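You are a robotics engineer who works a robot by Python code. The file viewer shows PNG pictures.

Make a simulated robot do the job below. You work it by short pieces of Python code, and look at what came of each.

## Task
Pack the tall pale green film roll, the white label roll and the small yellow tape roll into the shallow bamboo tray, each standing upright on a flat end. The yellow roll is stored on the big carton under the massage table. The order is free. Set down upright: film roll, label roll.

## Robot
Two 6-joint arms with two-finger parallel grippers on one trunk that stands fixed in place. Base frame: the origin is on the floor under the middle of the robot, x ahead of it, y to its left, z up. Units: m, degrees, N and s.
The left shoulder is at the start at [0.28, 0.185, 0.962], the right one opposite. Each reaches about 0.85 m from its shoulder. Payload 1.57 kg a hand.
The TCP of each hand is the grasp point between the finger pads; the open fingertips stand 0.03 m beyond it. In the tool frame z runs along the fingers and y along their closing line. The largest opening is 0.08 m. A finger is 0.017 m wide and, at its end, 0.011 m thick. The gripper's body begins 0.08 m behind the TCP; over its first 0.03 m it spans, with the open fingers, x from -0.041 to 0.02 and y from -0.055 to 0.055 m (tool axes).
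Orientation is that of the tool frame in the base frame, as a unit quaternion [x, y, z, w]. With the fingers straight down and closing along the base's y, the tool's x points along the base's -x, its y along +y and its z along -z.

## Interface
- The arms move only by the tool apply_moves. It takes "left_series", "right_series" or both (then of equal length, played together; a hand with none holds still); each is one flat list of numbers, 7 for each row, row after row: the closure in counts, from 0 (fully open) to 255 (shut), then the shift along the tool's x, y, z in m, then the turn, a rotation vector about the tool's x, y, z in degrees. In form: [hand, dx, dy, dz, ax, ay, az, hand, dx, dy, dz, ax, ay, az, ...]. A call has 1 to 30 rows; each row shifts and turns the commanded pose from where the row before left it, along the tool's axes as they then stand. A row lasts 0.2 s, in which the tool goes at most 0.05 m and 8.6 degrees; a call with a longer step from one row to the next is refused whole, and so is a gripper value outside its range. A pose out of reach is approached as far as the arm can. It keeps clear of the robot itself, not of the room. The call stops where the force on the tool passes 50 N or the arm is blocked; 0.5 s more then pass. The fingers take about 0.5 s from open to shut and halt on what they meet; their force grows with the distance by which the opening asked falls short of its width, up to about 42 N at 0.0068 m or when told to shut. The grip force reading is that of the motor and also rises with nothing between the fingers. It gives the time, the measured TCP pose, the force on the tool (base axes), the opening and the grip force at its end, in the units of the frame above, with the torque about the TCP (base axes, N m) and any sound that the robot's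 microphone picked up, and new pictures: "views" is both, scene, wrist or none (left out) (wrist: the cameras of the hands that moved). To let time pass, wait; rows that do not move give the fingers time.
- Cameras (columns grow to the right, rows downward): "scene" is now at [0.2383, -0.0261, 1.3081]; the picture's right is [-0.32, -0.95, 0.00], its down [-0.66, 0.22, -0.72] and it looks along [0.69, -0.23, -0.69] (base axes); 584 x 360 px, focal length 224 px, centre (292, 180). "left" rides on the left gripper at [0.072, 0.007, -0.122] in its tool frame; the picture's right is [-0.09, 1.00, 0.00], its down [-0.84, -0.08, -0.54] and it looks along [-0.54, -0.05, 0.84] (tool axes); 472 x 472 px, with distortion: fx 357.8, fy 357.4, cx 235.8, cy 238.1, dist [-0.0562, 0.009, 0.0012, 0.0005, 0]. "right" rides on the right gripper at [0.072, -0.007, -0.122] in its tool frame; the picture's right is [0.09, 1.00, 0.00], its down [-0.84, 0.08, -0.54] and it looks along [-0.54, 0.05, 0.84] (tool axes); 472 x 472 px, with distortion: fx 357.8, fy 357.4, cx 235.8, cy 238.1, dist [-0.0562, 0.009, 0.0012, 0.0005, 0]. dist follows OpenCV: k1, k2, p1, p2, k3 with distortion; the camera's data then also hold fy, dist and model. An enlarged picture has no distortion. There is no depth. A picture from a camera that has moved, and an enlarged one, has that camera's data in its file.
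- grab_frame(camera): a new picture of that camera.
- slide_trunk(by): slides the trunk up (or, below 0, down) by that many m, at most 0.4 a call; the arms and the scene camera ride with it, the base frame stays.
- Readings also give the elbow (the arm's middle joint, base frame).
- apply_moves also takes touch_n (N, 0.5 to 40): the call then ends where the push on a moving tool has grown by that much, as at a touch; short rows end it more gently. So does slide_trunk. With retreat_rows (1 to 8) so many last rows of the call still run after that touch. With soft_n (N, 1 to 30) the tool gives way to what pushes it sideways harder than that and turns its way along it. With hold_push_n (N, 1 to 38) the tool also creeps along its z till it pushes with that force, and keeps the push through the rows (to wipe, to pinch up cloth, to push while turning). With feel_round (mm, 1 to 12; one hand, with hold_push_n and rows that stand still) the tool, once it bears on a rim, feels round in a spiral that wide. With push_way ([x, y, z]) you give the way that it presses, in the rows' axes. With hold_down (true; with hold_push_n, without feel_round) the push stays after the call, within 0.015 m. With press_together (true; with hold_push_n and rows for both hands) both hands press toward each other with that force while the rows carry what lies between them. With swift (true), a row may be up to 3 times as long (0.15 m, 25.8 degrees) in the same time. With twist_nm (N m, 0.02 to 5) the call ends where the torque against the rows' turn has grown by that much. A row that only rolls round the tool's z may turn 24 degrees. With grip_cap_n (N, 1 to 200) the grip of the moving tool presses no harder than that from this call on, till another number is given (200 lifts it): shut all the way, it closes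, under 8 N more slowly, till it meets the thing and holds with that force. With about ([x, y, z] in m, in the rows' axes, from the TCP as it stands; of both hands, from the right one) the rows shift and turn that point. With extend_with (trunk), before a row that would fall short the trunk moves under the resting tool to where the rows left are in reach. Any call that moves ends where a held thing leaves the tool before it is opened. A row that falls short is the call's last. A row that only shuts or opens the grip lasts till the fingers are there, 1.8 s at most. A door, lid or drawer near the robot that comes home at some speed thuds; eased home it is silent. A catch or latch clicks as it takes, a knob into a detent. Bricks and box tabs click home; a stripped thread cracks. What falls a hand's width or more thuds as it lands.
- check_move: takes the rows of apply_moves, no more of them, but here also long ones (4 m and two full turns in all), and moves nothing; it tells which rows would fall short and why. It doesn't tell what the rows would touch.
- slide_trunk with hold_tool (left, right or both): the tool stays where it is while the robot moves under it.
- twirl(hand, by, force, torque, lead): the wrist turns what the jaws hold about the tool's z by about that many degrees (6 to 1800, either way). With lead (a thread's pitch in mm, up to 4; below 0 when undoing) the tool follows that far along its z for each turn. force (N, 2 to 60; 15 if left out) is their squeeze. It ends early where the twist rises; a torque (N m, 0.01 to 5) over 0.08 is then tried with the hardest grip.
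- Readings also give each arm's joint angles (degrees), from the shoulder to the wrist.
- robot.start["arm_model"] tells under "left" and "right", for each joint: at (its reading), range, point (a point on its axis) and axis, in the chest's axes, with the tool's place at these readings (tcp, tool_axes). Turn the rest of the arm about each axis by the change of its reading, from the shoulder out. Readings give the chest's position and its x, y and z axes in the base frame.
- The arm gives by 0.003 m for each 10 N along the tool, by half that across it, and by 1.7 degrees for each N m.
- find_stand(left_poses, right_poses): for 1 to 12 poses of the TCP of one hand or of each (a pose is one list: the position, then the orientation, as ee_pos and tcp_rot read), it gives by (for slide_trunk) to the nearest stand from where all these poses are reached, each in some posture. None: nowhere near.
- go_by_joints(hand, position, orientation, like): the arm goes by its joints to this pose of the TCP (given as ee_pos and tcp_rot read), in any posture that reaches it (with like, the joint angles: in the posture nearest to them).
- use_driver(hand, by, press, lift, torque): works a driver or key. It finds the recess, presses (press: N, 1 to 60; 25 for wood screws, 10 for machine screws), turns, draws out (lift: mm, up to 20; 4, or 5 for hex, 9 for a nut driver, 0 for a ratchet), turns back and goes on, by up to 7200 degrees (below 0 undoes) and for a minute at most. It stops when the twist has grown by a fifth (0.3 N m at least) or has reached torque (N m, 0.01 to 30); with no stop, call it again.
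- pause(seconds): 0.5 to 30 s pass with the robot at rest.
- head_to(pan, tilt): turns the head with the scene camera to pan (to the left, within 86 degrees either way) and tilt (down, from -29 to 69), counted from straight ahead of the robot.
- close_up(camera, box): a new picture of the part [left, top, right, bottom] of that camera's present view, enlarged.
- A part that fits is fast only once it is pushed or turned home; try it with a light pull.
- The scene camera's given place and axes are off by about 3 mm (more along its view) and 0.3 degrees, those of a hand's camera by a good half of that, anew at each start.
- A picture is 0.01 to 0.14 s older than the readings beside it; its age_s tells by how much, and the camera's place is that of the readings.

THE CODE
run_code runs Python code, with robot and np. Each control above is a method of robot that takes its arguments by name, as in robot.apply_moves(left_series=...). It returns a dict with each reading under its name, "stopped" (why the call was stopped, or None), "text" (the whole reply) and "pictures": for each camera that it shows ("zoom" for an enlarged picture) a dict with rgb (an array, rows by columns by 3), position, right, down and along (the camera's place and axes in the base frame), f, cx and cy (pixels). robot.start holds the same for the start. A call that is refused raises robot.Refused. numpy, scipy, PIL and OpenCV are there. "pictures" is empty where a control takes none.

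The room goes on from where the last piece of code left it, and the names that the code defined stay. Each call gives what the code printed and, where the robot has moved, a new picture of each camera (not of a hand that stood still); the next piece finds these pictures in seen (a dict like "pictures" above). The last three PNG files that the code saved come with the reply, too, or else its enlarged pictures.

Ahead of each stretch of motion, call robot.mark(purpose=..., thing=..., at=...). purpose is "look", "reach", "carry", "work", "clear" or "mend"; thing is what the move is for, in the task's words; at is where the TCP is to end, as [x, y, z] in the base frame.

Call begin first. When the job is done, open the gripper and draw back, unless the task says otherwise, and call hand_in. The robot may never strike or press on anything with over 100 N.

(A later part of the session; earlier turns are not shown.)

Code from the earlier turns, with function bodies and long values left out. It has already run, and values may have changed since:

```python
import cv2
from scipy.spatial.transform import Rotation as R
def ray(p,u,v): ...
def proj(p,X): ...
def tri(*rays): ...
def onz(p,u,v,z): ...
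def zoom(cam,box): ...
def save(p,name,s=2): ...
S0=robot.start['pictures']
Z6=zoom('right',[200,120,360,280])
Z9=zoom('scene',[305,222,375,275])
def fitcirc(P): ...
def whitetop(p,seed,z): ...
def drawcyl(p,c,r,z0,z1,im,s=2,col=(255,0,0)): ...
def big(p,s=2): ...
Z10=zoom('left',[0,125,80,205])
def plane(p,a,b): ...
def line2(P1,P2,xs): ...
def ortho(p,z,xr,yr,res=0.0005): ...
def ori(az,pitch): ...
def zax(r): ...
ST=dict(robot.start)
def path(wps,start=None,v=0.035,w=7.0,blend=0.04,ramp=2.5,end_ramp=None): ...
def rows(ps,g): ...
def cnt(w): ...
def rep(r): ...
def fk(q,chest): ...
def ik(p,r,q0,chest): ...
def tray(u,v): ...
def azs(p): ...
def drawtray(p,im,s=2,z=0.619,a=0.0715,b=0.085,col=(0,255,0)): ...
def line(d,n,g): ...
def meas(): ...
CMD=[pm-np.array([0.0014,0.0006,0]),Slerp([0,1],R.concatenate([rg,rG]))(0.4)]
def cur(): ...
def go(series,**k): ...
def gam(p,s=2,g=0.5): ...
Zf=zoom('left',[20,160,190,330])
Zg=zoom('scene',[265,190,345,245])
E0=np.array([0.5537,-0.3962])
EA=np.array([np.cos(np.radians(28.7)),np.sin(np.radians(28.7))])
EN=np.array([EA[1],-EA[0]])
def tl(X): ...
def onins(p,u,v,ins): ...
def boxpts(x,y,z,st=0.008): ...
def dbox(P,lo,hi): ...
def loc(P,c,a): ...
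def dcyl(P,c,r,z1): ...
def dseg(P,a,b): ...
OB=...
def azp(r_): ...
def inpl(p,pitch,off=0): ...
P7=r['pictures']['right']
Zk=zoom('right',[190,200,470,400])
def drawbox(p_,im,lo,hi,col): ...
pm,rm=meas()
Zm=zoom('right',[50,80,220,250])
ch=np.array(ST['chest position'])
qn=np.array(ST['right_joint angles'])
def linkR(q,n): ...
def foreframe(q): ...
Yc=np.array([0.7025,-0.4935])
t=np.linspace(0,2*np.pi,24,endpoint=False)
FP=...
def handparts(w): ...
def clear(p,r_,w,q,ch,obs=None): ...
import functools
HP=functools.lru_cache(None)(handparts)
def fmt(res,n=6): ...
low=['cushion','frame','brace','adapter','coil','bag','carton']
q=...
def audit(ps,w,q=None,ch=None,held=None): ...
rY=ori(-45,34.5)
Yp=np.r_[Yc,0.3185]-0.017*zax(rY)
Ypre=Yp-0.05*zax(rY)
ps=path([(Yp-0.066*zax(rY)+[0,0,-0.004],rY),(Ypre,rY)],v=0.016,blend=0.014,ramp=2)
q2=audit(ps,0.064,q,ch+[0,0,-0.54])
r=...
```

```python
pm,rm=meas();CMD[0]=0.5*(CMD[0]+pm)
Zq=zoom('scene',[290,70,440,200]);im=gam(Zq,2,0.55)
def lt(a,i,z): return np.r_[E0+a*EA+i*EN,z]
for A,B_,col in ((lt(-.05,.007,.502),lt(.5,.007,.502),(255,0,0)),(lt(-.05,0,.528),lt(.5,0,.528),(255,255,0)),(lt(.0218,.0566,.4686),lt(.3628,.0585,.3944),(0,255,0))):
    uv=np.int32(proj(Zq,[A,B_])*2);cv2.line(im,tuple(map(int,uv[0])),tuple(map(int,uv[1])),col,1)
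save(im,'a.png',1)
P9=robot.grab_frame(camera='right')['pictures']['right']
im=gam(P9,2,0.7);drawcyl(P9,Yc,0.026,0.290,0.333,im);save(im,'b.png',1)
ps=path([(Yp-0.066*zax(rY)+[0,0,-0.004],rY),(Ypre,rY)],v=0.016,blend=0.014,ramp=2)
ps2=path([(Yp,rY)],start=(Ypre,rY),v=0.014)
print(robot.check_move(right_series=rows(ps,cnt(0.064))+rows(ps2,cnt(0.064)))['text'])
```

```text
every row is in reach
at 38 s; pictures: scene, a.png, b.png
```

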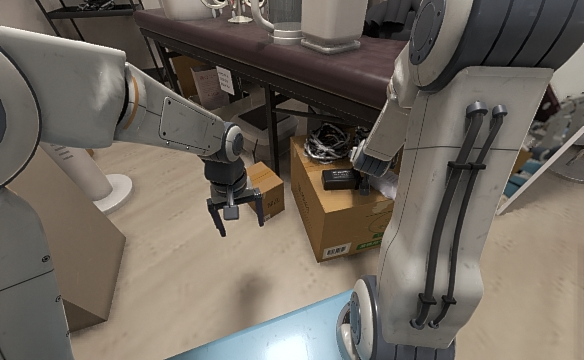

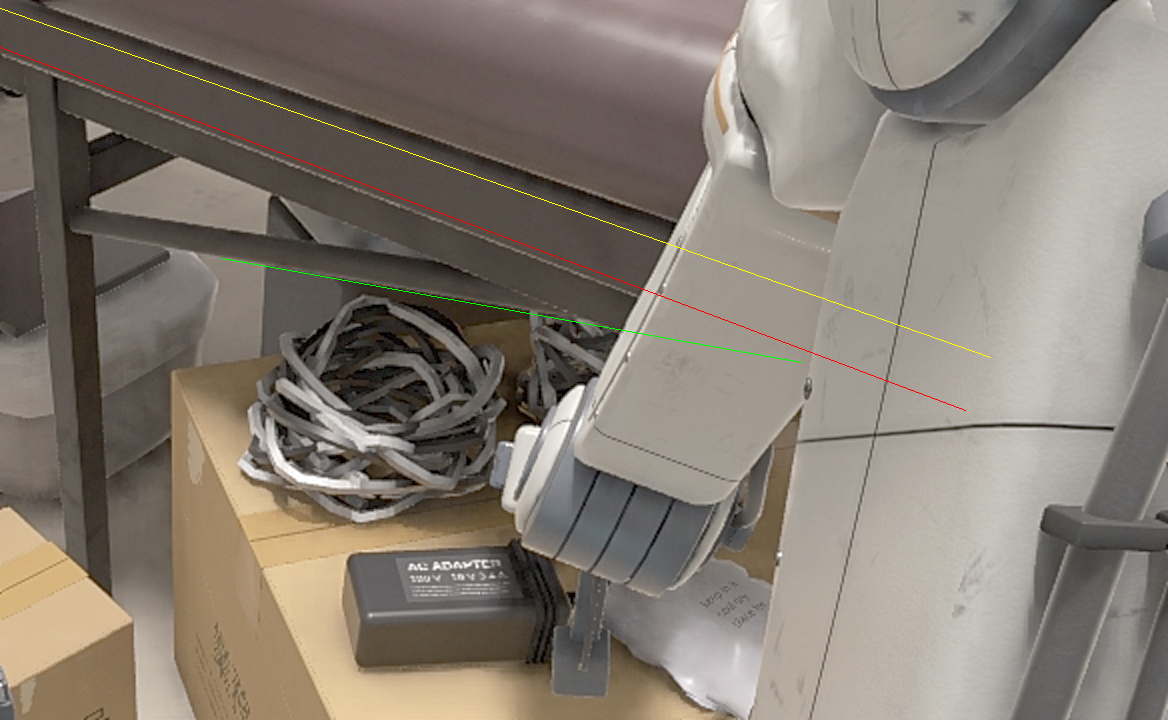

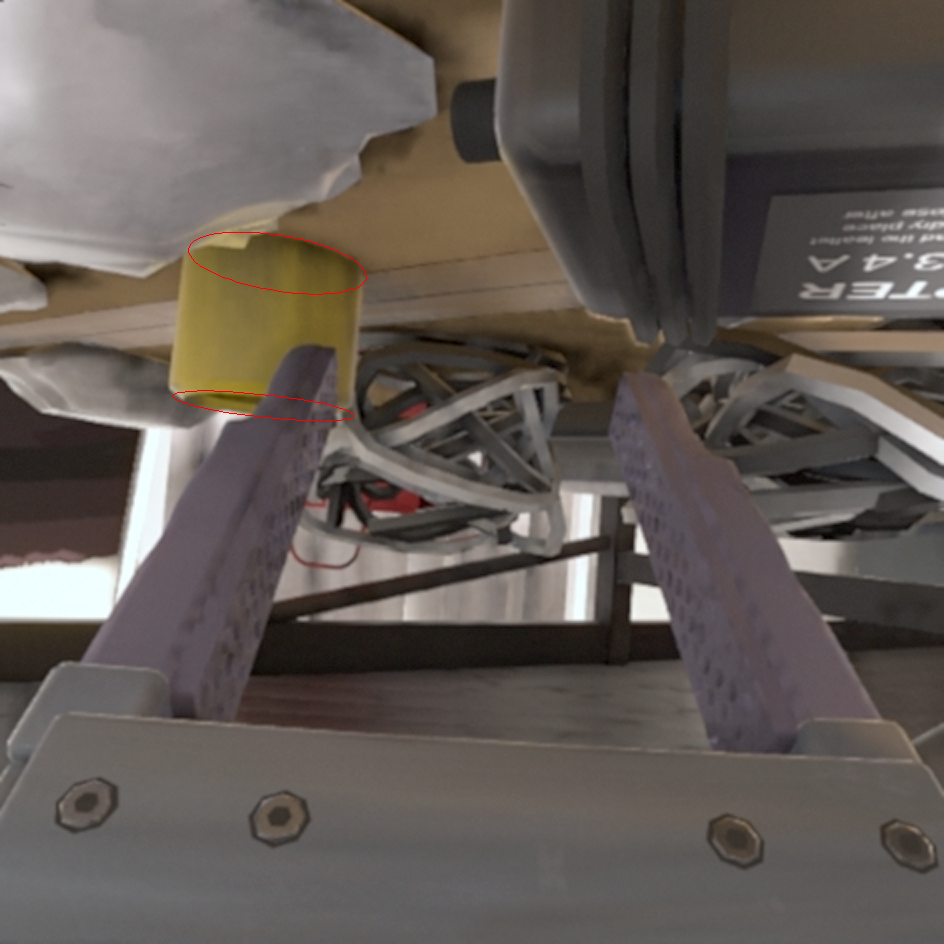

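```python
pq=plane(Zq,(62/2,113/2),(625/2,319/2))
print('outer lower edge',tl(np.array(line2(pq,plane(Zk,(230/2,695/2),(944/2,631/2)),[0.6,0.7,0.8,0.95]))))
for ins in (0.045,0.05,0.055): print(ins,tl(onins(Zq,31,56.5,ins)),tl(onins(Zq,312,159.5,ins)))
print('leg',tl(onz(Zq,150/2,600/2,0)))
for z in (0.443,0.448): print(z,tl([onz(Zk,u/2,v/2,z) for u,v in((0,680),(120,682),(944,603),(944,631))]))
print('brace end',tl(tri(ray(Zf,798/2,702/2),ray(Zg,255/2,173/2),ray(Zq,78/2,220/2))[0]))
print('frame edge',tl(np.array(line2(plane(Zq,(0,57/2),(635/2,293/2)),plane(Z9,(210/2,10/2),(1020/2,590/2)),[0.6,0.7,0.8]))),tl(onins(Zq,635/2,293/2,0.008)))
Zr=zoom('scene',[325,80,400,135]);save(gam(Zr,2,0.5),'a.png',1)
Zs=zoom('right',[0,230,240,400]);save(gam(Zs,2,0.5)[::-1,::-1],'b.png',1)
save(gam(P7,2,0.5)[::-1,::-1],'c.png',1)
```

```text
outer lower edge [[0.0185 0.0627 0.4555]
 [0.1344 0.0592 0.4548]
 [0.2503 0.0557 0.4541]
 [0.4242 0.0505 0.453 ]]
0.045 [[0.4872 0.045  0.4547]] [[0.1006 0.045  0.4636]]
0.05 [[0.4929 0.05   0.4517]] [[0.1025 0.05   0.4607]]
0.055 [[0.4985 0.055  0.4487]] [[0.1044 0.055  0.4577]]
leg [[0.4776 0.1039 0.    ]]
0.443 [[0.0794 0.0392 0.443 ]
 [0.0942 0.0346 0.443 ]
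 [0.2949 0.0406 0.443 ]
 [0.2638 0.0242 0.443 ]]
0.448 [[0.0857 0.0547 0.448 ]
 [0.1021 0.0496 0.448 ]
 [0.3249 0.0562 0.448 ]
 [0.2903 0.038  0.448 ]]
brace end [[0.4931 0.0609 0.3757]]
frame edge [[0.0471 0.0103 0.4974]
 [0.1615 0.0097 0.4971]
 [0.2759 0.009  0.4968]] [[0.0848 0.008  0.4985]]
at 38 s; pictures: a.png, b.png, c.png
```

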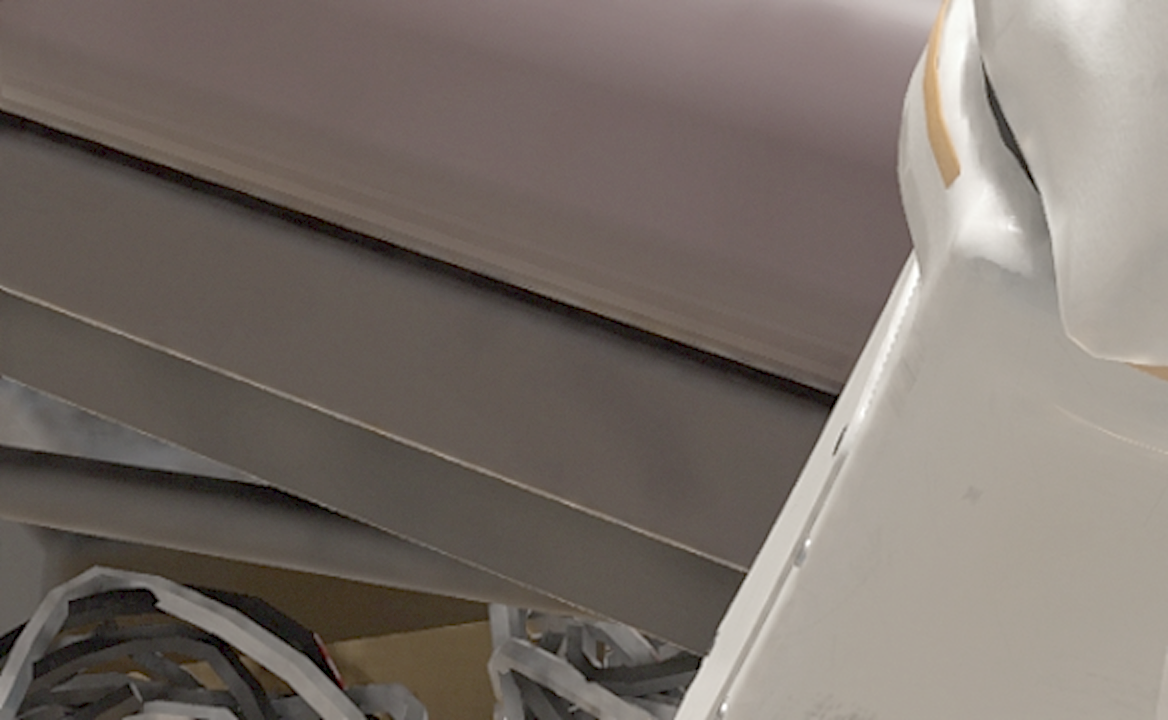

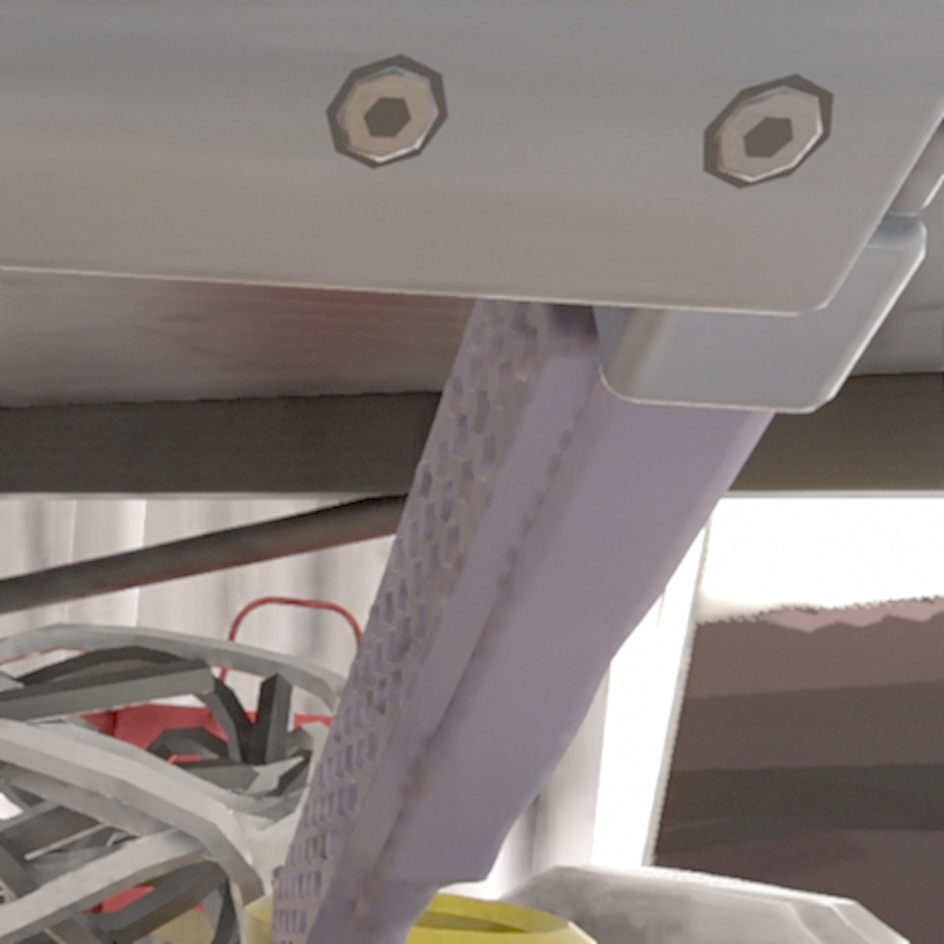

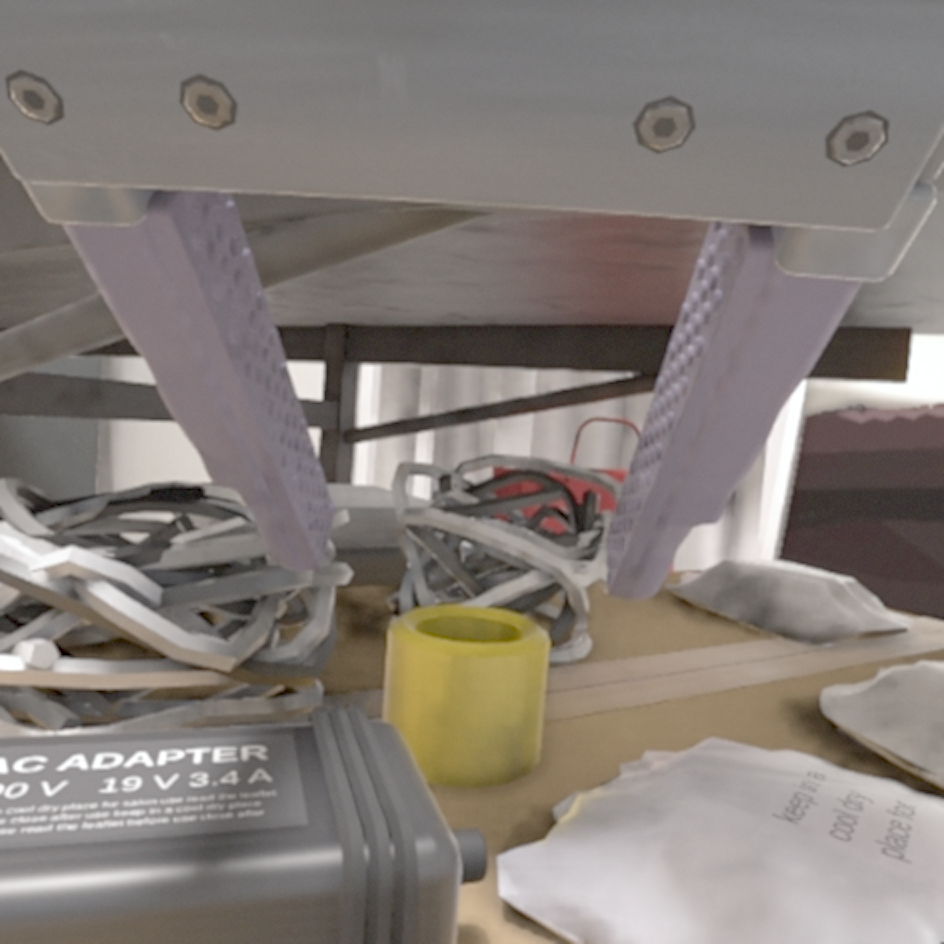

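```python
OB['frame']=lambda P:dbox(tl(P),(-.058,.008,.497),(1.7,.6,.54))
OB['cushion']=lambda P:dbox(tl(P),(-.06,0,.535),(1.7,.6,.601))
OB['rail']=lambda P:dbox(tl(P),(-.04,.053,.452),(1.7,.076,.5))
Yc=np.array([0.7015,-0.4937]);ch=np.array(ST['chest position']);qn=np.array(ST['right_joint angles'])
low=['cushion','frame','brace','adapter','coil','bag','carton','rail']
for az in(-42,-44,-46,-48):
    for pt in(31,33,35):
        r_=ori(az,pt);p=np.r_[Yc,0.3185]-0.017*zax(r_)
        q,e,res=clear(p,r_,0.064,qn,ch,low);print(az,pt,fmt(res,8))
# bag outline near the camera's place, from the low scene view and the first views
im=gam(Zq,2,0.6);r_=ori(-45,33);p=np.r_[Yc,0.3185]-0.017*zax(r_);C=p+r_.apply(HP(0.064)['cam']);print(C[C[:,2].argmin()],C.min(0),C.max(0))
Cl=C[C[:,2]<C[:,2].min()+0.004]
o1=ortho(Z9,0.305,(0.5,0.75),(-0.54,-0.3));o2=ortho(Z6,0.305,(0.5,0.75),(-0.54,-0.3));o3=ortho(Zq,0.305,(0.5,0.75),(-0.54,-0.3))
for o in(o1,o2,o3): cv2.polylines(o,[cv2.convexHull(np.int32(np.c_[(-0.3-Cl[:,1]),(0.75-Cl[:,0])]/0.0005))],True,(255,0,0),1)
save(np.hstack([o1,o2,o3]),'a.png',1)
```

```text
-42 31 cam/bag 3 fing/bag 7 fing/carton 16 body/rail 19 fore/frame 22 cam/carton 24 body/adapter 26 cam/adapter 27
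-42 33 fing/bag 8 cam/bag 9 body/rail 13 fing/carton 15 fore/frame 18 fore/cushion 24 body/brace 26 cam/adapter 27
-42 35 body/rail 8 cam/bag 9 fing/bag 9 fore/frame 13 fing/carton 15 fore/cushion 19 body/brace 21 cam/adapter 27
-44 31 cam/bag 3 fing/bag 7 fing/carton 16 body/rail 20 cam/adapter 22 cam/carton 24 body/adapter 25 fore/frame 26
-44 33 fing/bag 8 cam/bag 9 body/rail 14 fing/carton 15 fore/frame 21 cam/adapter 22 body/brace 26 fore/cushion 27
-44 35 body/rail 8 fing/bag 9 cam/bag 13 fing/carton 15 fore/frame 16 body/brace 21 cam/adapter 22 fore/cushion 23
-46 31 cam/bag 3 fing/bag 7 fing/carton 16 cam/adapter 16 body/rail 21 cam/carton 24 body/adapter 25 body/bag 28
-46 33 fing/bag 7 cam/bag 9 fing/carton 15 body/rail 15 cam/adapter 16 fore/frame 25 body/brace 26 body/adapter 28
-46 35 fing/bag 8 body/rail 10 cam/bag 14 fing/carton 15 cam/adapter 16 fore/frame 20 body/brace 20 body/frame 27
-48 31 cam/bag 4 fing/bag 6 cam/adapter 11 fing/carton 16 body/rail 22 cam/carton 24 body/adapter 25 body/bag 28
-48 33 fing/bag 6 cam/bag 9 cam/adapter 11 fing/carton 15 body/rail 16 body/brace 26 body/adapter 28 fore/frame 29
-48 35 fing/bag 6 body/rail 10 cam/adapter 11 cam/bag 14 fing/carton 15 body/brace 20 fore/frame 23 body/frame 27
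[ 0.5581 -0.38    0.3198] [ 0.5581 -0.4064  0.3198] [ 0.6072 -0.3602  0.3788]
at 38 s; pictures: a.png
```

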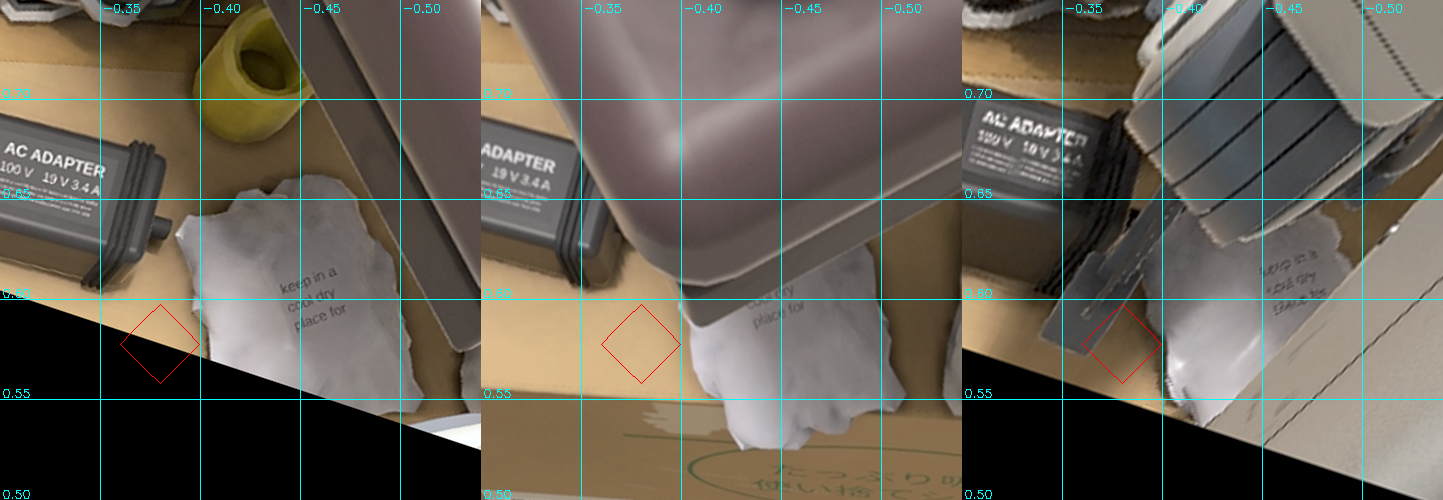

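```python
rY=ori(-45.5,31);Yp=np.r_[Yc,0.3185]-0.017*zax(rY);Ypre=Yp-0.045*zax(rY)+[0,0,-0.002]
ps=path([(Yp-0.064*zax(rY)+[0,0,-0.006],rY),(Ypre,rY)],v=0.016,blend=0.014,ramp=2)
q2=audit(ps,0.064)
ps2=path([(Yp,rY)],start=(Ypre,rY),v=0.014)
c=robot.check_move(right_series=rows(ps,cnt(0.064))+rows(ps2,cnt(0.064)))['text'];print(c)
if 'every row' in c:
    robot.mark(purpose='reach',thing='small yellow tape roll',at=Yp.tolist())
    r=go(rows(ps,cnt(0.069)),views='both')
    Zt=zoom('right',[130,70,350,290]);im=gam(Zt,2,0.7);drawcyl(Zt,Yc,0.026,0.290,0.333,im);save(im,'a.png',1)
    save(gam(zoom('scene',[330,90,440,210]),2,0.6),'b.png',1)
```

```text
[ 0.68  -0.403  0.348] [ 24.  16.  -0. 139.  20. -30. -11.] e0 fing/coil 12 fing/bag 15 fing/adapter 18 fing/yellow 19 body/rail 27 body/brace 34
[ 0.678 -0.407  0.349] [ 24.  16.   0. 140.  21. -31. -11.] e0 fing/bag 15 fing/coil 15 fing/adapter 18 fing/yellow 18 body/rail 27 body/brace 34
[ 0.672 -0.416  0.35 ] [ 25.  16.  -0. 140.  22. -33. -11.] e0 fing/bag 15 fing/yellow 18 fing/adapter 19 body/rail 25 fing/coil 27 body/brace 34
[ 0.663 -0.429  0.352] [ 26.  16.   0. 141.  24. -36. -11.] e0 fing/bag 14 fing/yellow 20 fing/adapter 22 body/rail 23 body/brace 34 fing/carton 40
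[ 0.657 -0.443  0.353] [ 27.  17.   0. 141.  26. -39. -11.] e0 fing/bag 9 body/rail 21 fing/yellow 24 fing/adapter 30 body/brace 33 body/frame 41
[ 0.662 -0.453  0.35 ] [ 28.  19.   0. 139.  25. -39. -10.] e0 fing/bag 11 body/rail 17 fing/yellow 18 body/brace 30 fing/adapter 34 cam/bag 37
[ 0.664 -0.456  0.348] [ 28.  19.   0. 139.  24. -38. -10.] e0 fing/bag 12 fing/yellow 15 body/rail 17 body/brace 29 fing/adapter 34 cam/bag 34
every row is in reach
t: 40.0
right_ee_pos: [0.6658, -0.4564, 0.3492]
right_tcp_rot: [0.335, 0.802, -0.189, 0.456]
right_force: [-0.4, -0.6, 0.1]
right_torque: [0.01, 0.0, 0.01]
right_grip_width: 0.0689
right_grip_force: 0.0
right_joint angles: [28.2, 19.1, 0.0, 138.9, 23.9, -38.5, -10.0]
right_elbow: [0.4065, -0.2512, 0.7222]
right joints allow a turn about the tool's z of: [180.0, -160.0]
trunk travel left (down, up): [-0.017, 0.973]
chest position: [0.2789, 0.0007, 0.4228]
chest axes: [[1.0, 0.0, -0.0001], [0.0, 1.0, 0.0], [0.0001, 0.0, 1.0]]
head pan, tilt: [-18.4, 43.7]
meas-cmd [ 0.0015 -0.0006  0.0008] [-0.272  -0.1865 -0.0048]
at 40 s; pictures: scene, right, a.png, b.png
```

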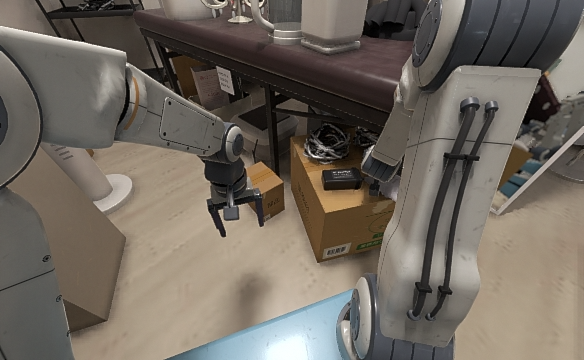

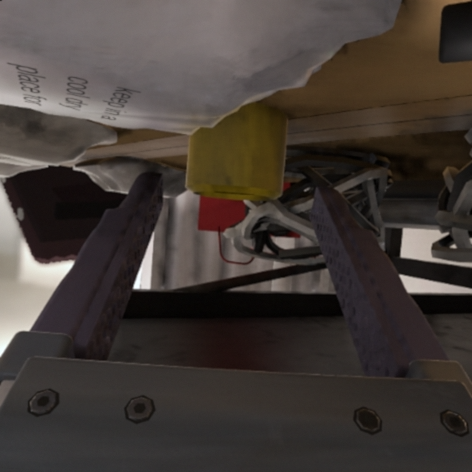

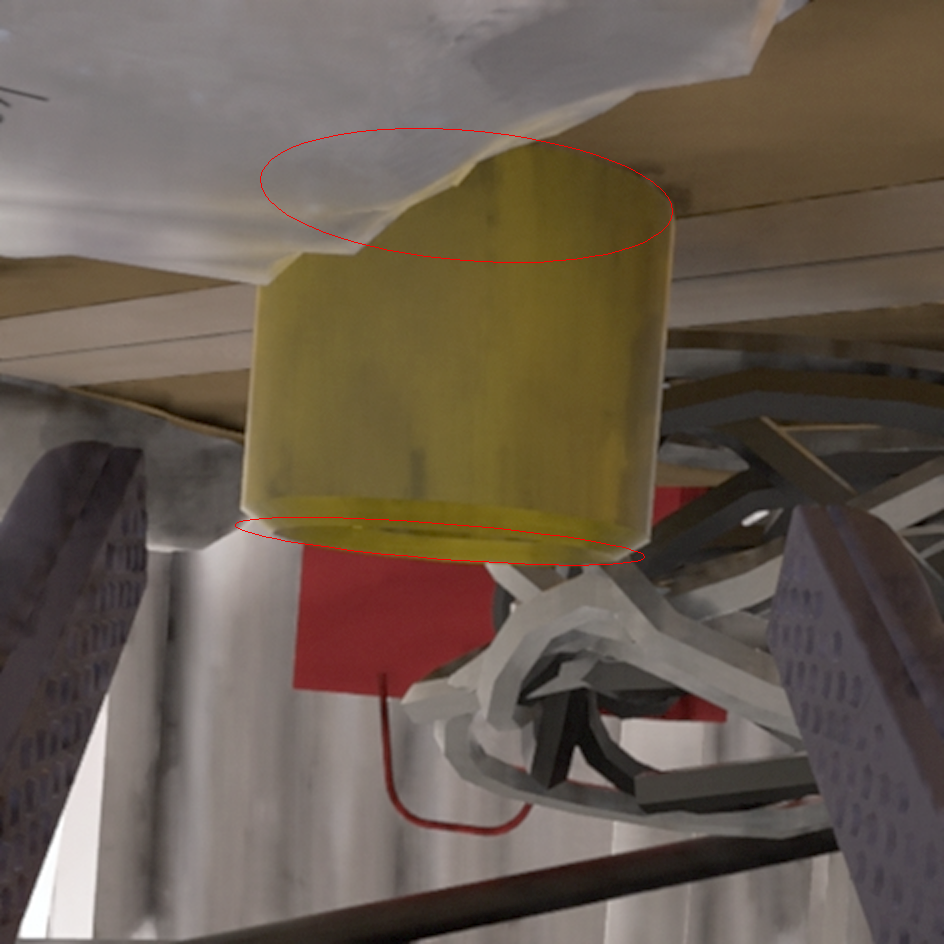

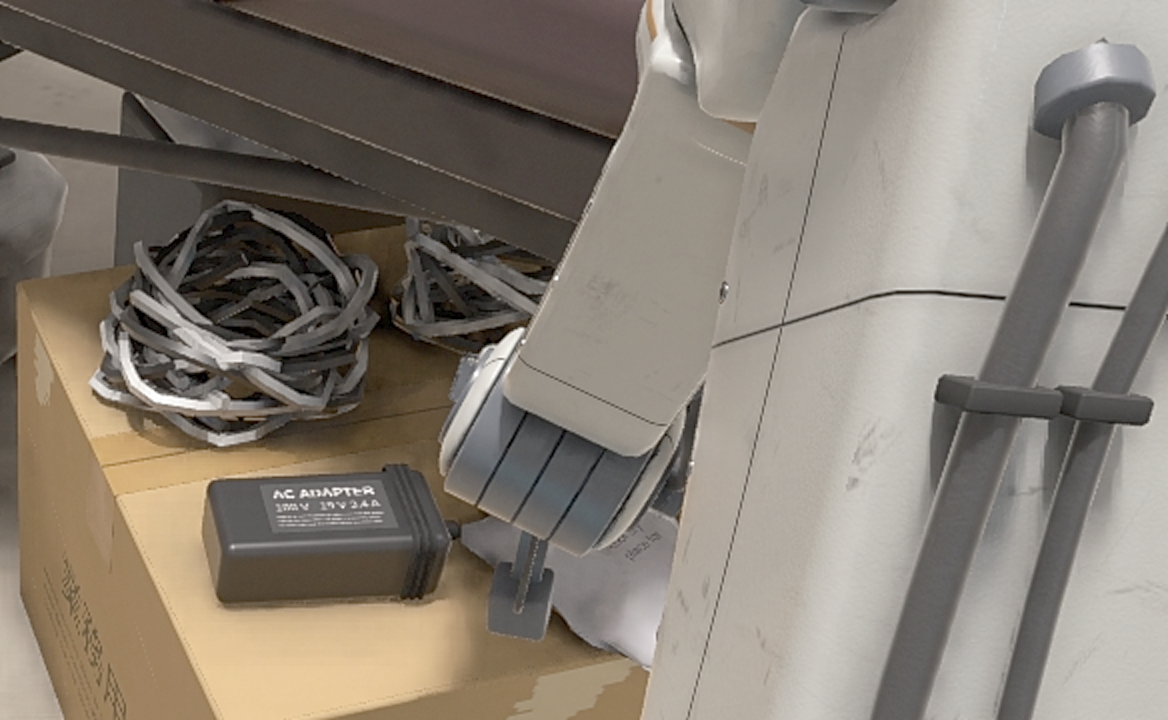

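```python
ps=path([(Yp,rY)],v=0.014,ramp=2)
robot.mark(purpose='reach',thing='small yellow tape roll',at=Yp.tolist())
r=go(rows(ps,cnt(0.069)),views='wrist')
P10=r['pictures']['right'];im=gam(P10,2,0.7);drawcyl(P10,Yc,0.026,0.290,0.333,im);save(im,'a.png',1)
```

```text
t: 41.5
right_ee_pos: [0.6917, -0.4836, 0.327]
right_tcp_rot: [0.336, 0.802, -0.19, 0.456]
right_force: [-0.2, -0.1, -0.2]
right_torque: [-0.02, 0.01, -0.01]
right_grip_width: 0.0689
right_grip_force: 0.1
right_joint angles: [30.3, 26.7, 0.0, 131.9, 20.9, -38.7, -8.6]
right_elbow: [0.4363, -0.273, 0.7009]
right joints allow a turn about the tool's z of: [180.0, -160.0]
trunk travel left (down, up): [-0.017, 0.973]
chest position: [0.2789, 0.0007, 0.4228]
chest axes: [[1.0, 0.0, -0.0001], [0.0, 1.0, 0.0001], [0.0001, -0.0001, 1.0]]
head pan, tilt: [-18.4, 43.7]
meas-cmd [ 0.0004 -0.0003 -0.0003] [-0.1278 -0.2031  0.0351]
at 41 s; pictures: scene, right, a.png
```

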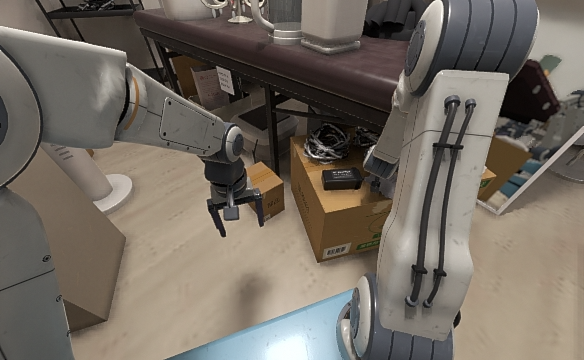

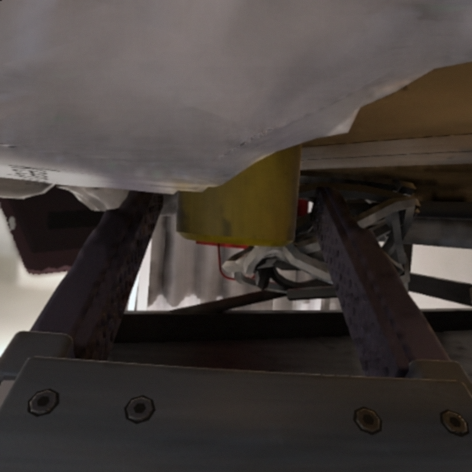

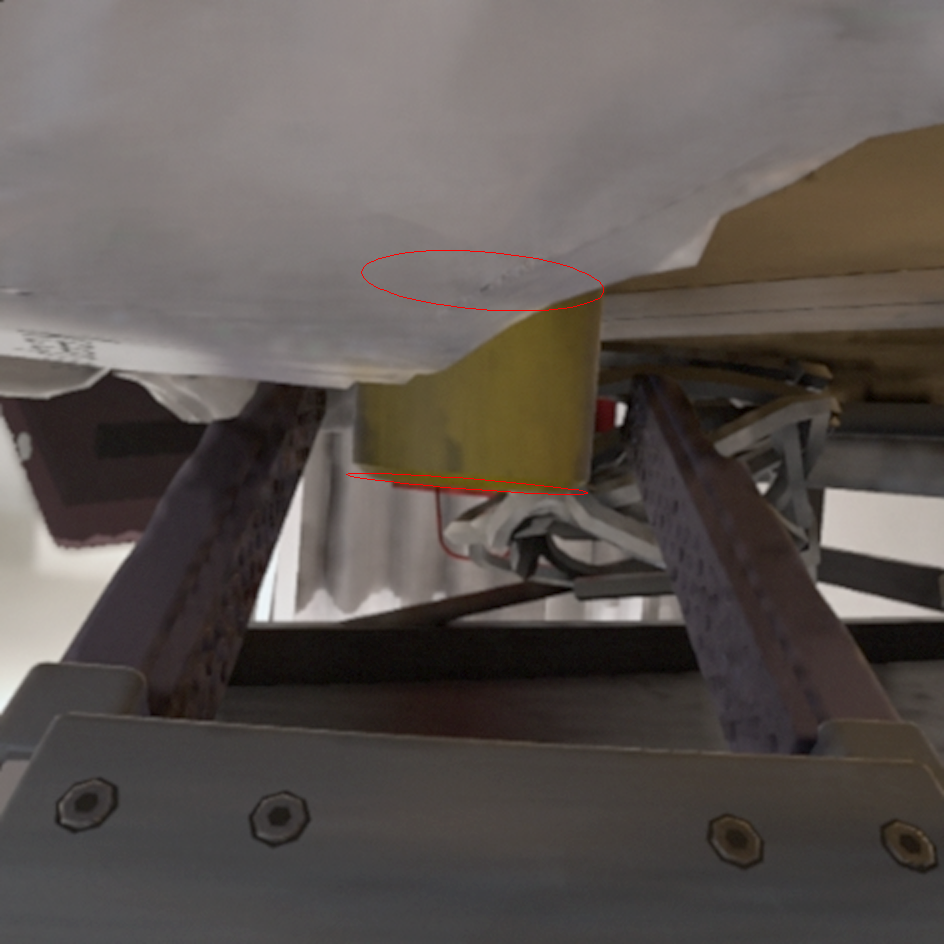

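```python
r=go([255,0,0,0,0,0,0],grip_cap_n=16,views='wrist')
P11=r['pictures']['right']
pm,rm=meas();pG,rGr=pm.copy(),rm
Zu=zoom('right',[130,110,350,330]);im=gam(Zu,2,0.6);drawcyl(Zu,Yc,0.026,0.290,0.333,im);save(im,'a.png',1)
OB.pop('yellow',None)
HELD=rm.inv().apply(np.vstack([np.c_[Yc[0]+rr*np.cos(t),Yc[1]+rr*np.sin(t),np.full(24,z)] for z in(0.29,0.31,0.333) for rr in(0.013,0.026)])-pm)
p,r0=cur()
def yaw(az): return R.from_euler('z',az-azp(r0)[0],degrees=True)*r0
def at(c,dz,az):
    r_=yaw(az);return (np.r_[c,0.3185+dz]-0.017*zax(r_),r_)
wp=[at(Yc+[0,0.003],0.010,-45.5),at((0.700,-0.445),0.030,-40),at((0.672,-0.405),0.060,-36),at((0.662,-0.392),0.064,-35)]
ps=path(wp,v=0.018,blend=[0.008,0.02,0.01],ramp=3)
q=audit(ps,0.052,held=HELD)
print(robot.check_move(right_series=rows(ps,255))['text'])
for dz in np.arange(0,0.55,0.06):
    q,e,res=clear(*ps[-1],0.052,q,ch+[0,0,dz]);print(round(dz,2),q.round(0),fmt([x for x in res if x[1] in('fore','upper')],3))
```

```text
t: 42.7
right_ee_pos: [0.6907, -0.484, 0.327]
right_tcp_rot: [0.336, 0.802, -0.19, 0.456]
right_force: [0.5, 1.1, -0.1]
right_mean force: [0.14, 0.28, 0.04]
right_torque: [0.04, 0.01, 0.01]
right_grip_width: 0.0512
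right_grip_force: 16.1
right_joint angles: [30.3, 26.6, 0.0, 131.8, 20.9, -38.6, -8.6]
right_elbow: [0.4355, -0.2712, 0.6995]
right joints allow a turn about the tool's z of: [180.0, -160.0]
trunk travel left (down, up): [-0.017, 0.973]
chest position: [0.2789, 0.0007, 0.4228]
chest axes: [[1.0, 0.0, -0.0001], [0.0, 1.0, 0.0], [0.0001, 0.0, 1.0]]
head pan, tilt: [-18.4, 43.7]
meas-cmd [-0.0007 -0.0006 -0.0002] [-0.0831 -0.132   0.0228]
[ 0.691 -0.484  0.327] [ 30.  27.   0. 131.  21. -38.  -9.] e0 ROLL/carton 1 cam/bag 3 fing/bag 7 ROLL/bag 14 fing/carton 15 cam/adapter 18
[ 0.691 -0.483  0.33 ] [ 30.  26.   0. 132.  21. -38.  -9.] e0 ROLL/carton 4 cam/bag 6 fing/bag 9 ROLL/bag 14 cam/adapter 17 fing/carton 18
[ 0.691 -0.479  0.337] [ 30.  25.   0. 132.  23. -37. -10.] e0 ROLL/carton 11 cam/bag 13 ROLL/bag 14 fing/bag 14 body/rail 15 cam/adapter 15
[ 0.691 -0.467  0.343] [ 29.  23.   0. 133.  22. -37. -10.] e0 ROLL/bag 14 body/rail 14 ROLL/carton 17 cam/adapter 18 fing/bag 19 body/brace 20
[ 0.69  -0.452  0.35 ] [ 27.  21.   0. 135.  21. -36. -10.] e0 body/rail 9 ROLL/bag 13 body/brace 21 cam/adapter 21 ROLL/carton 24 fing/bag 25
[ 0.687 -0.437  0.357] [ 26.  18.   0. 137.  21. -36. -10.] e0 body/rail 11 ROLL/bag 14 body/brace 20 body/frame 29 fing/bag 29 ROLL/carton 31
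[ 0.681 -0.425  0.366] [ 25.  16.   0. 139.  20. -35. -10.] e0 body/rail 11 ROLL/bag 18 body/brace 20 body/frame 29 ROLL/adapter 31 fing/coil 32
[ 0.672 -0.413  0.374] [ 25.  12.   0. 142.  20. -34. -10.] e0 body/rail 16 ROLL/adapter 20 body/brace 23 ROLL/bag 26 body/frame 28 fing/rail 35
[ 0.664 -0.402  0.383] [ 24.   9.   0. 144.  20. -33. -10.] e0 ROLL/adapter 18 body/frame 23 body/brace 26 body/rail 27 ROLL/bag 28 fing/rail 35
[ 0.657 -0.392  0.388] [ 23.   7.   0. 146.  20. -32. -11.] e0 ROLL/adapter 19 body/frame 25 ROLL/bag 31 body/brace 32 body/rail 36 fing/rail 36
[ 0.652 -0.386  0.391] [ 23.   5.   0. 147.  20. -32. -11.] e0 ROLL/adapter 22 body/frame 27 ROLL/bag 32 fing/adapter 38 body/brace 38 fing/rail 39
[ 0.65  -0.384  0.391] [ 23.   5.   0. 147.  20. -32. -11.] e0 ROLL/adapter 22 body/frame 28 ROLL/bag 33 fing/adapter 38 fing/rail 40 body/brace 40
right hand would fall short: row 11 (row 11: joint 3 at its end (1 is at the shoulder); short by 0.004 m and 0.0 degrees; the last pose is in reach with the trunk moved by 0.2 m; with extend_with the robot looks for a place from which the rows are in reach)
0.0 [ 23.   5.   0. 147.  20. -32. -11.] upper/carton 74 fore/cushion 98 fore/frame 102
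0.06 [ 23.  18.   0. 150.  14. -47.  -3.] fore/cushion 95 fore/frame 100 fore/brace 131
0.12 [ 23.  33.   0. 150.  12. -62.   1.] fore/cushion 90 fore/frame 99 upper/cushion 107
0.18 [ 23.  48.   0. 146.  11. -73.   3.] fore/cushion 73 upper/cushion 80 fore/frame 93
0.24 [ 23.  61.   0. 140.  11. -80.   5.] fore/cushion 60 upper/cushion 61 fore/frame 85
0.3 [ 23.  73.   0. 133.  11. -84.   5.] upper/cushion 50 fore/cushion 52 fore/frame 81
0.36 [ 23.  84.   0. 123.  11. -85.   6.] upper/cushion 47 fore/cushion 50 fore/frame 80
0.42 [ 23.  94.   0. 112.  11. -84.   5.] upper/cushion 50 fore/cushion 52 fore/frame 81
0.48 [ 23. 104.   0.  99.  11. -81.   5.] fore/cushion 58 upper/cushion 58 fore/frame 84
0.54 [ 23. 114.   0.  83.  11. -76.   4.] fore/cushion 67 upper/cushion 71 fore/frame 89
at 43 s; pictures: scene, right, a.png
```

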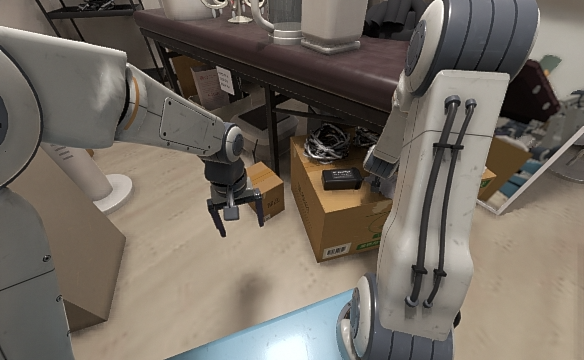

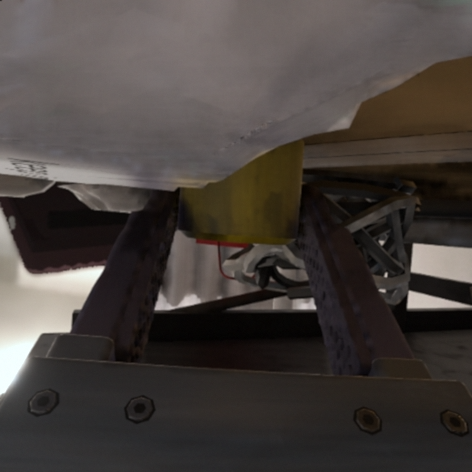

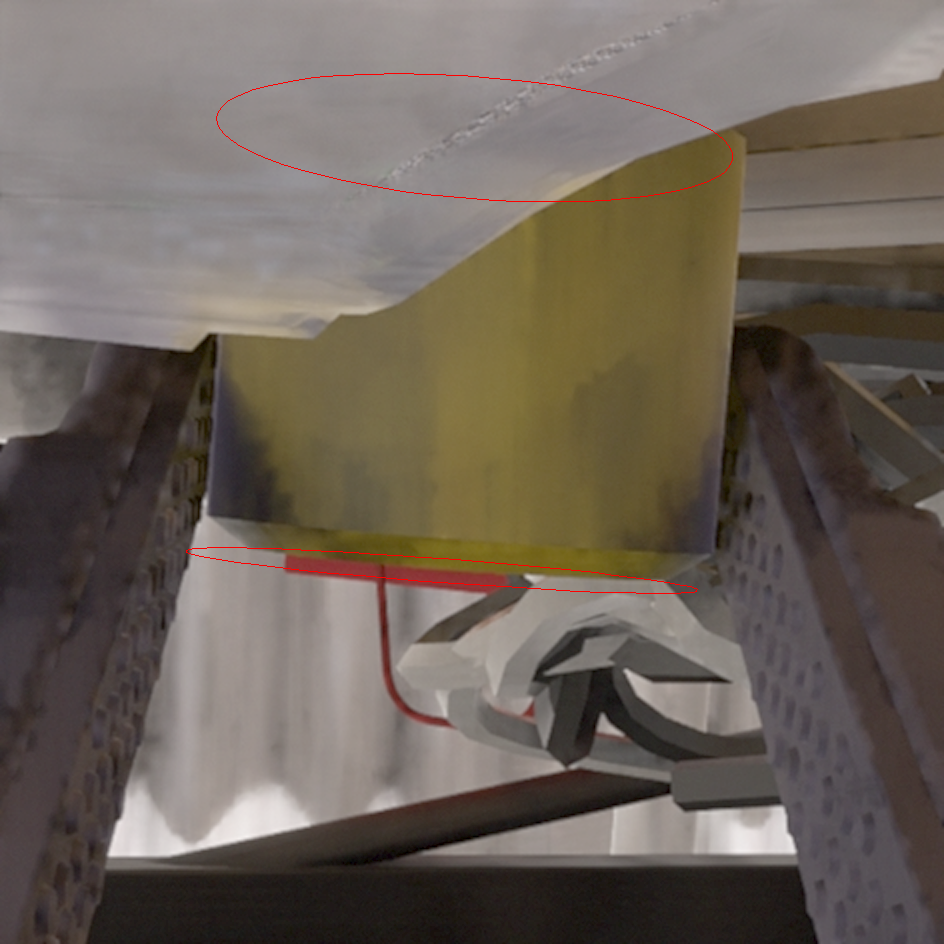

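```python
wp=[at(Yc+[0.001,0.003],0.008,-45.5),at((0.705,-0.450),0.017,-41),at((0.696,-0.419),0.033,-37)]
ps=path(wp,v=0.018,blend=[0.007,0.02],ramp=3)
q=audit(ps,0.052,held=HELD)
print(robot.check_move(right_series=rows(ps,255))['text'])
for dz in np.arange(0,0.55,0.06):
    q,e,res=clear(*ps[-1],0.052,q,ch+[0,0,dz]);print(round(dz,2),q.round(0),fmt([x for x in res if x[1] in('fore','upper')],3))
Yt2=tray(-0.030,-0.044);DZ=0.606-0.290
wp2=[at((0.660,-0.385),0.066,-33),at((0.645,-0.245),0.09,-14),at((0.665,-0.24),DZ+0.055,-12),at(Yt2,DZ+0.05,-36),at(Yt2,DZ+0.014,-36)]
ps2=path(wp2,start=ps[-1],v=0.04,blend=[0.02,0.06,0.06,0.03],ramp=4,end_ramp=5)
print(len(ps2));audit(ps2,0.052,q,ch+[0,0,0.54],held=HELD)
```

```text
[ 0.691 -0.484  0.327] [ 30.  27.   0. 131.  21. -38.  -9.] e0 ROLL/carton 1 cam/bag 3 fing/bag 7 ROLL/bag 14 fing/carton 15 cam/adapter 18
[ 0.692 -0.483  0.33 ] [ 30.  26.  -0. 131.  22. -38.  -9.] e0 ROLL/carton 4 cam/bag 6 fing/bag 9 ROLL/bag 14 cam/adapter 17 fing/carton 18
[ 0.692 -0.477  0.336] [ 29.  25.  -0. 132.  23. -37. -10.] e0 ROLL/carton 9 cam/bag 12 cam/adapter 14 fing/bag 14 ROLL/bag 15 body/rail 17
[ 0.693 -0.463  0.339] [ 28.  24.  -0. 133.  22. -37. -10.] e0 ROLL/carton 13 cam/adapter 15 ROLL/bag 16 fing/bag 18 body/rail 19 cam/bag 19
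[ 0.693 -0.447  0.343] [ 27.  22.   0. 135.  22. -38.  -9.] e0 body/rail 16 ROLL/bag 16 ROLL/carton 17 cam/adapter 19 fing/bag 22 body/brace 27
[ 0.691 -0.432  0.349] [ 25.  20.   0. 137.  21. -37.  -9.] e0 ROLL/bag 15 body/rail 18 ROLL/carton 23 fing/bag 25 cam/adapter 28 body/brace 28
[ 0.687 -0.42   0.355] [ 24.  18.   0. 139.  20. -37.  -9.] e0 ROLL/bag 14 body/rail 20 fing/coil 22 body/brace 28 fing/bag 29 ROLL/carton 29
[ 0.685 -0.413  0.359] [ 24.  17.   0. 140.  20. -37.  -9.] e0 ROLL/bag 14 body/rail 20 fing/coil 21 ROLL/adapter 23 body/brace 27 fing/adapter 29
[ 0.684 -0.41   0.36 ] [ 24.  16.   0. 140.  19. -37.  -9.] e0 ROLL/bag 15 body/rail 20 fing/coil 20 ROLL/adapter 21 body/brace 28 fing/adapter 29
every row is in reach
0.0 [ 24.  16.   0. 140.  19. -36.  -9.] fore/frame 68 upper/carton 74 fore/cushion 74
0.06 [ 24.  28.   0. 141.  15. -49.  -3.] fore/cushion 66 fore/frame 66 upper/cushion 87
0.12 [ 24.  41.   0. 140.  13. -60.   0.] fore/cushion 56 upper/cushion 63 fore/frame 65
0.18 [ 24.  54.   0. 136.  12. -68.   2.] fore/cushion 41 upper/cushion 44 fore/frame 56
0.24 [ 24.  66.   0. 129.  12. -73.   4.] fore/cushion 30 upper/cushion 30 fore/frame 50
0.3 [ 24.  77.   0. 121.  12. -76.   4.] upper/cushion 23 fore/cushion 24 fore/frame 46
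0.36 [ 24.  87.   0. 111.  12. -77.   4.] upper/cushion 22 fore/cushion 23 fore/frame 46
0.42 [ 24.  97.   0.  99.  12. -75.   4.] fore/cushion 27 upper/cushion 27 fore/frame 48
0.48 [ 24. 108.   0.  84.  12. -71.   3.] fore/cushion 34 upper/cushion 36 fore/frame 53
0.54 [ 24. 120.   0.  66.  13. -65.   2.] fore/cushion 47 upper/cushion 52 fore/frame 60
26
[ 0.684 -0.41   0.36 ] [ 24. 120.   0.  66.  13. -65.   2.] e0 ROLL/bag 15 body/rail 20 fing/coil 20 ROLL/adapter 21 body/brace 28 fing/adapter 29
[ 0.681 -0.407  0.363] [ 24. 119.   0.  68.  12. -66.   2.] e0 ROLL/bag 16 ROLL/adapter 16 body/rail 21 fing/coil 22 body/brace 28 fing/adapter 30
[ 0.672 -0.399  0.371] [ 23. 117.   0.  73.  11. -69.   2.] e0 ROLL/adapter 9 ROLL/bag 23 body/rail 28 fing/coil 29 fing/adapter 31 body/brace 32
[ 0.657 -0.385  0.385] [ 23. 115.   0.  80.  10. -75.   3.] e0 ROLL/adapter 16 ROLL/bag 29 body/frame 30 fing/adapter 34 body/brace 37 body/rail 40
[ 0.645 -0.358  0.397] [ 21. 114.   0.  87.   8. -80.   3.] e0 ROLL/adapter 28 body/frame 37 fing/adapter 43 ROLL/brace 45 fing/rail 47 ROLL/bag 47
[ 0.641 -0.319  0.403] [ 16. 114.   0.  91.   8. -84.   4.] e0 ROLL/adapter 34 fing/adapter 49 ROLL/brace 58 ROLL/rail 60 body/frame 60 ROLL/coil 60
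[ 0.636 -0.282  0.412] [ 11. 113.   0.  95.   8. -88.   4.] e0 ROLL/adapter 48 fing/adapter 62 ROLL/coil 75 ROLL/brace 78 body/frame 81 fing/brace 81
[ 0.634 -0.251  0.436] [  7. 110.   0. 102.   6. -92.   4.] e0 ROLL/adapter 72 fing/frame 81 ROLL/frame 83 fing/adapter 86 fing/brace 88 ROLL/brace 95
[ 0.635 -0.241  0.473] [  4. 104.   0. 111.   8. -94.   6.] e0 fing/frame 66 ROLL/frame 73 fing/cushion 82 ROLL/cushion 84 fing/brace 89 body/cushion 96
[ 0.638 -0.24   0.512] [  4.  98.   0. 119.   8. -96.   6.] e0 fing/frame 57 fing/cushion 58 ROLL/cushion 64 ROLL/frame 70 body/cushion 95 fing/brace 96
[ 0.64  -0.239  0.551] [  4.  92.   0. 127.   8. -97.   6.] e0 fing/cushion 48 fing/frame 56 ROLL/cushion 61 ROLL/frame 69 body/cushion 94 fing/rail 110
[ 0.643 -0.239  0.59 ] [  4.  85.   0. 134.   8. -97.   6.] e0 fing/cushion 48 ROLL/cushion 60 fing/frame 67 ROLL/frame 70 body/cushion 104 ROLL/rail 125
[ 0.646 -0.238  0.629] [  4.  78.   0. 140.   7. -96.   5.] e0 fing/cushion 51 ROLL/cushion 60 ROLL/frame 85 fing/frame 90 body/cushion 117 ROLL/box 131
[ 0.649 -0.242  0.668] [  6.  70.   0. 145.   6. -94.   4.] e0 ROLL/cushion 62 fing/cushion 65 ROLL/frame 110 fing/frame 119 ROLL/box 127 fing/box 133
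[ 0.651 -0.27   0.694] [ 12.  64.   0. 148.   2. -91.   1.] e0 ROLL/cushion 63 fing/cushion 74 ROLL/box 115 ROLL/frame 122 fing/box 128 fing/frame 135
[ 0.651 -0.309  0.697] [ 20.  62.   0. 146.  -2. -87.  -1.] e0 ROLL/cushion 59 fing/cushion 73 ROLL/box 110 fing/box 114 ROLL/frame 120 body/cushion 129
[ 0.651 -0.348  0.697] [ 27.  61.   0. 144.  -6. -84.  -3.] e0 ROLL/cushion 59 fing/cushion 73 fing/box 110 ROLL/box 117 cam/cushion 119 ROLL/frame 120
[ 0.651 -0.387  0.696] [ 34.  60.   0. 141. -10. -79.  -4.] e0 ROLL/cushion 58 fing/cushion 72 cam/cushion 100 body/cushion 119 ROLL/frame 119 fing/box 120
[ 0.651 -0.426  0.695] [ 39.  59.   0. 137. -12. -75.  -4.] e0 ROLL/cushion 57 fing/cushion 72 cam/cushion 86 fing/white 102 ROLL/white 109 body/cushion 118
[ 0.651 -0.465  0.695] [ 43.  59.   0. 132. -14. -70.  -3.] e0 ROLL/cushion 57 fing/cushion 71 fing/white 73 ROLL/white 74 cam/cushion 81 fing/green 112
[ 0.651 -0.505  0.694] [ 47.  59.   0. 128. -15. -65.  -2.] e0 ROLL/white 42 fing/white 52 ROLL/cushion 56 fing/cushion 71 fing/green 76 cam/cushion 79
[ 0.651 -0.54   0.694] [ 50.  59.   0. 123. -16. -61.  -0.] e0 ROLL/white 20 fing/white 38 fing/green 48 ROLL/green 52 ROLL/cushion 56 fing/cushion 70
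[ 0.652 -0.565  0.689] [ 51.  60.   0. 119. -15. -58.   0.] e0 ROLL/white 12 fing/white 20 ROLL/green 29 fing/green 32 ROLL/cushion 51 fing/cushion 65
[ 0.652 -0.576  0.673] [ 52.  63.   0. 115. -16. -58.   1.] e0 fing/white 8 ROLL/white 12 ROLL/green 20 fing/green 26 ROLL/cushion 35 fing/cushion 49
[ 0.652 -0.577  0.661] [ 52.  65.   0. 114. -16. -58.   0.] e0 fing/white 8 ROLL/white 12 ROLL/green 20 ROLL/cushion 23 fing/green 26 fing/cushion 37
[ 0.652 -0.577  0.657] [ 52.  66.   0. 113. -16. -59.   0.] e0 fing/white 8 ROLL/white 12 ROLL/cushion 19 ROLL/green 20 fing/green 26 fing/cushion 33
at 43 s; pictures: scene
```

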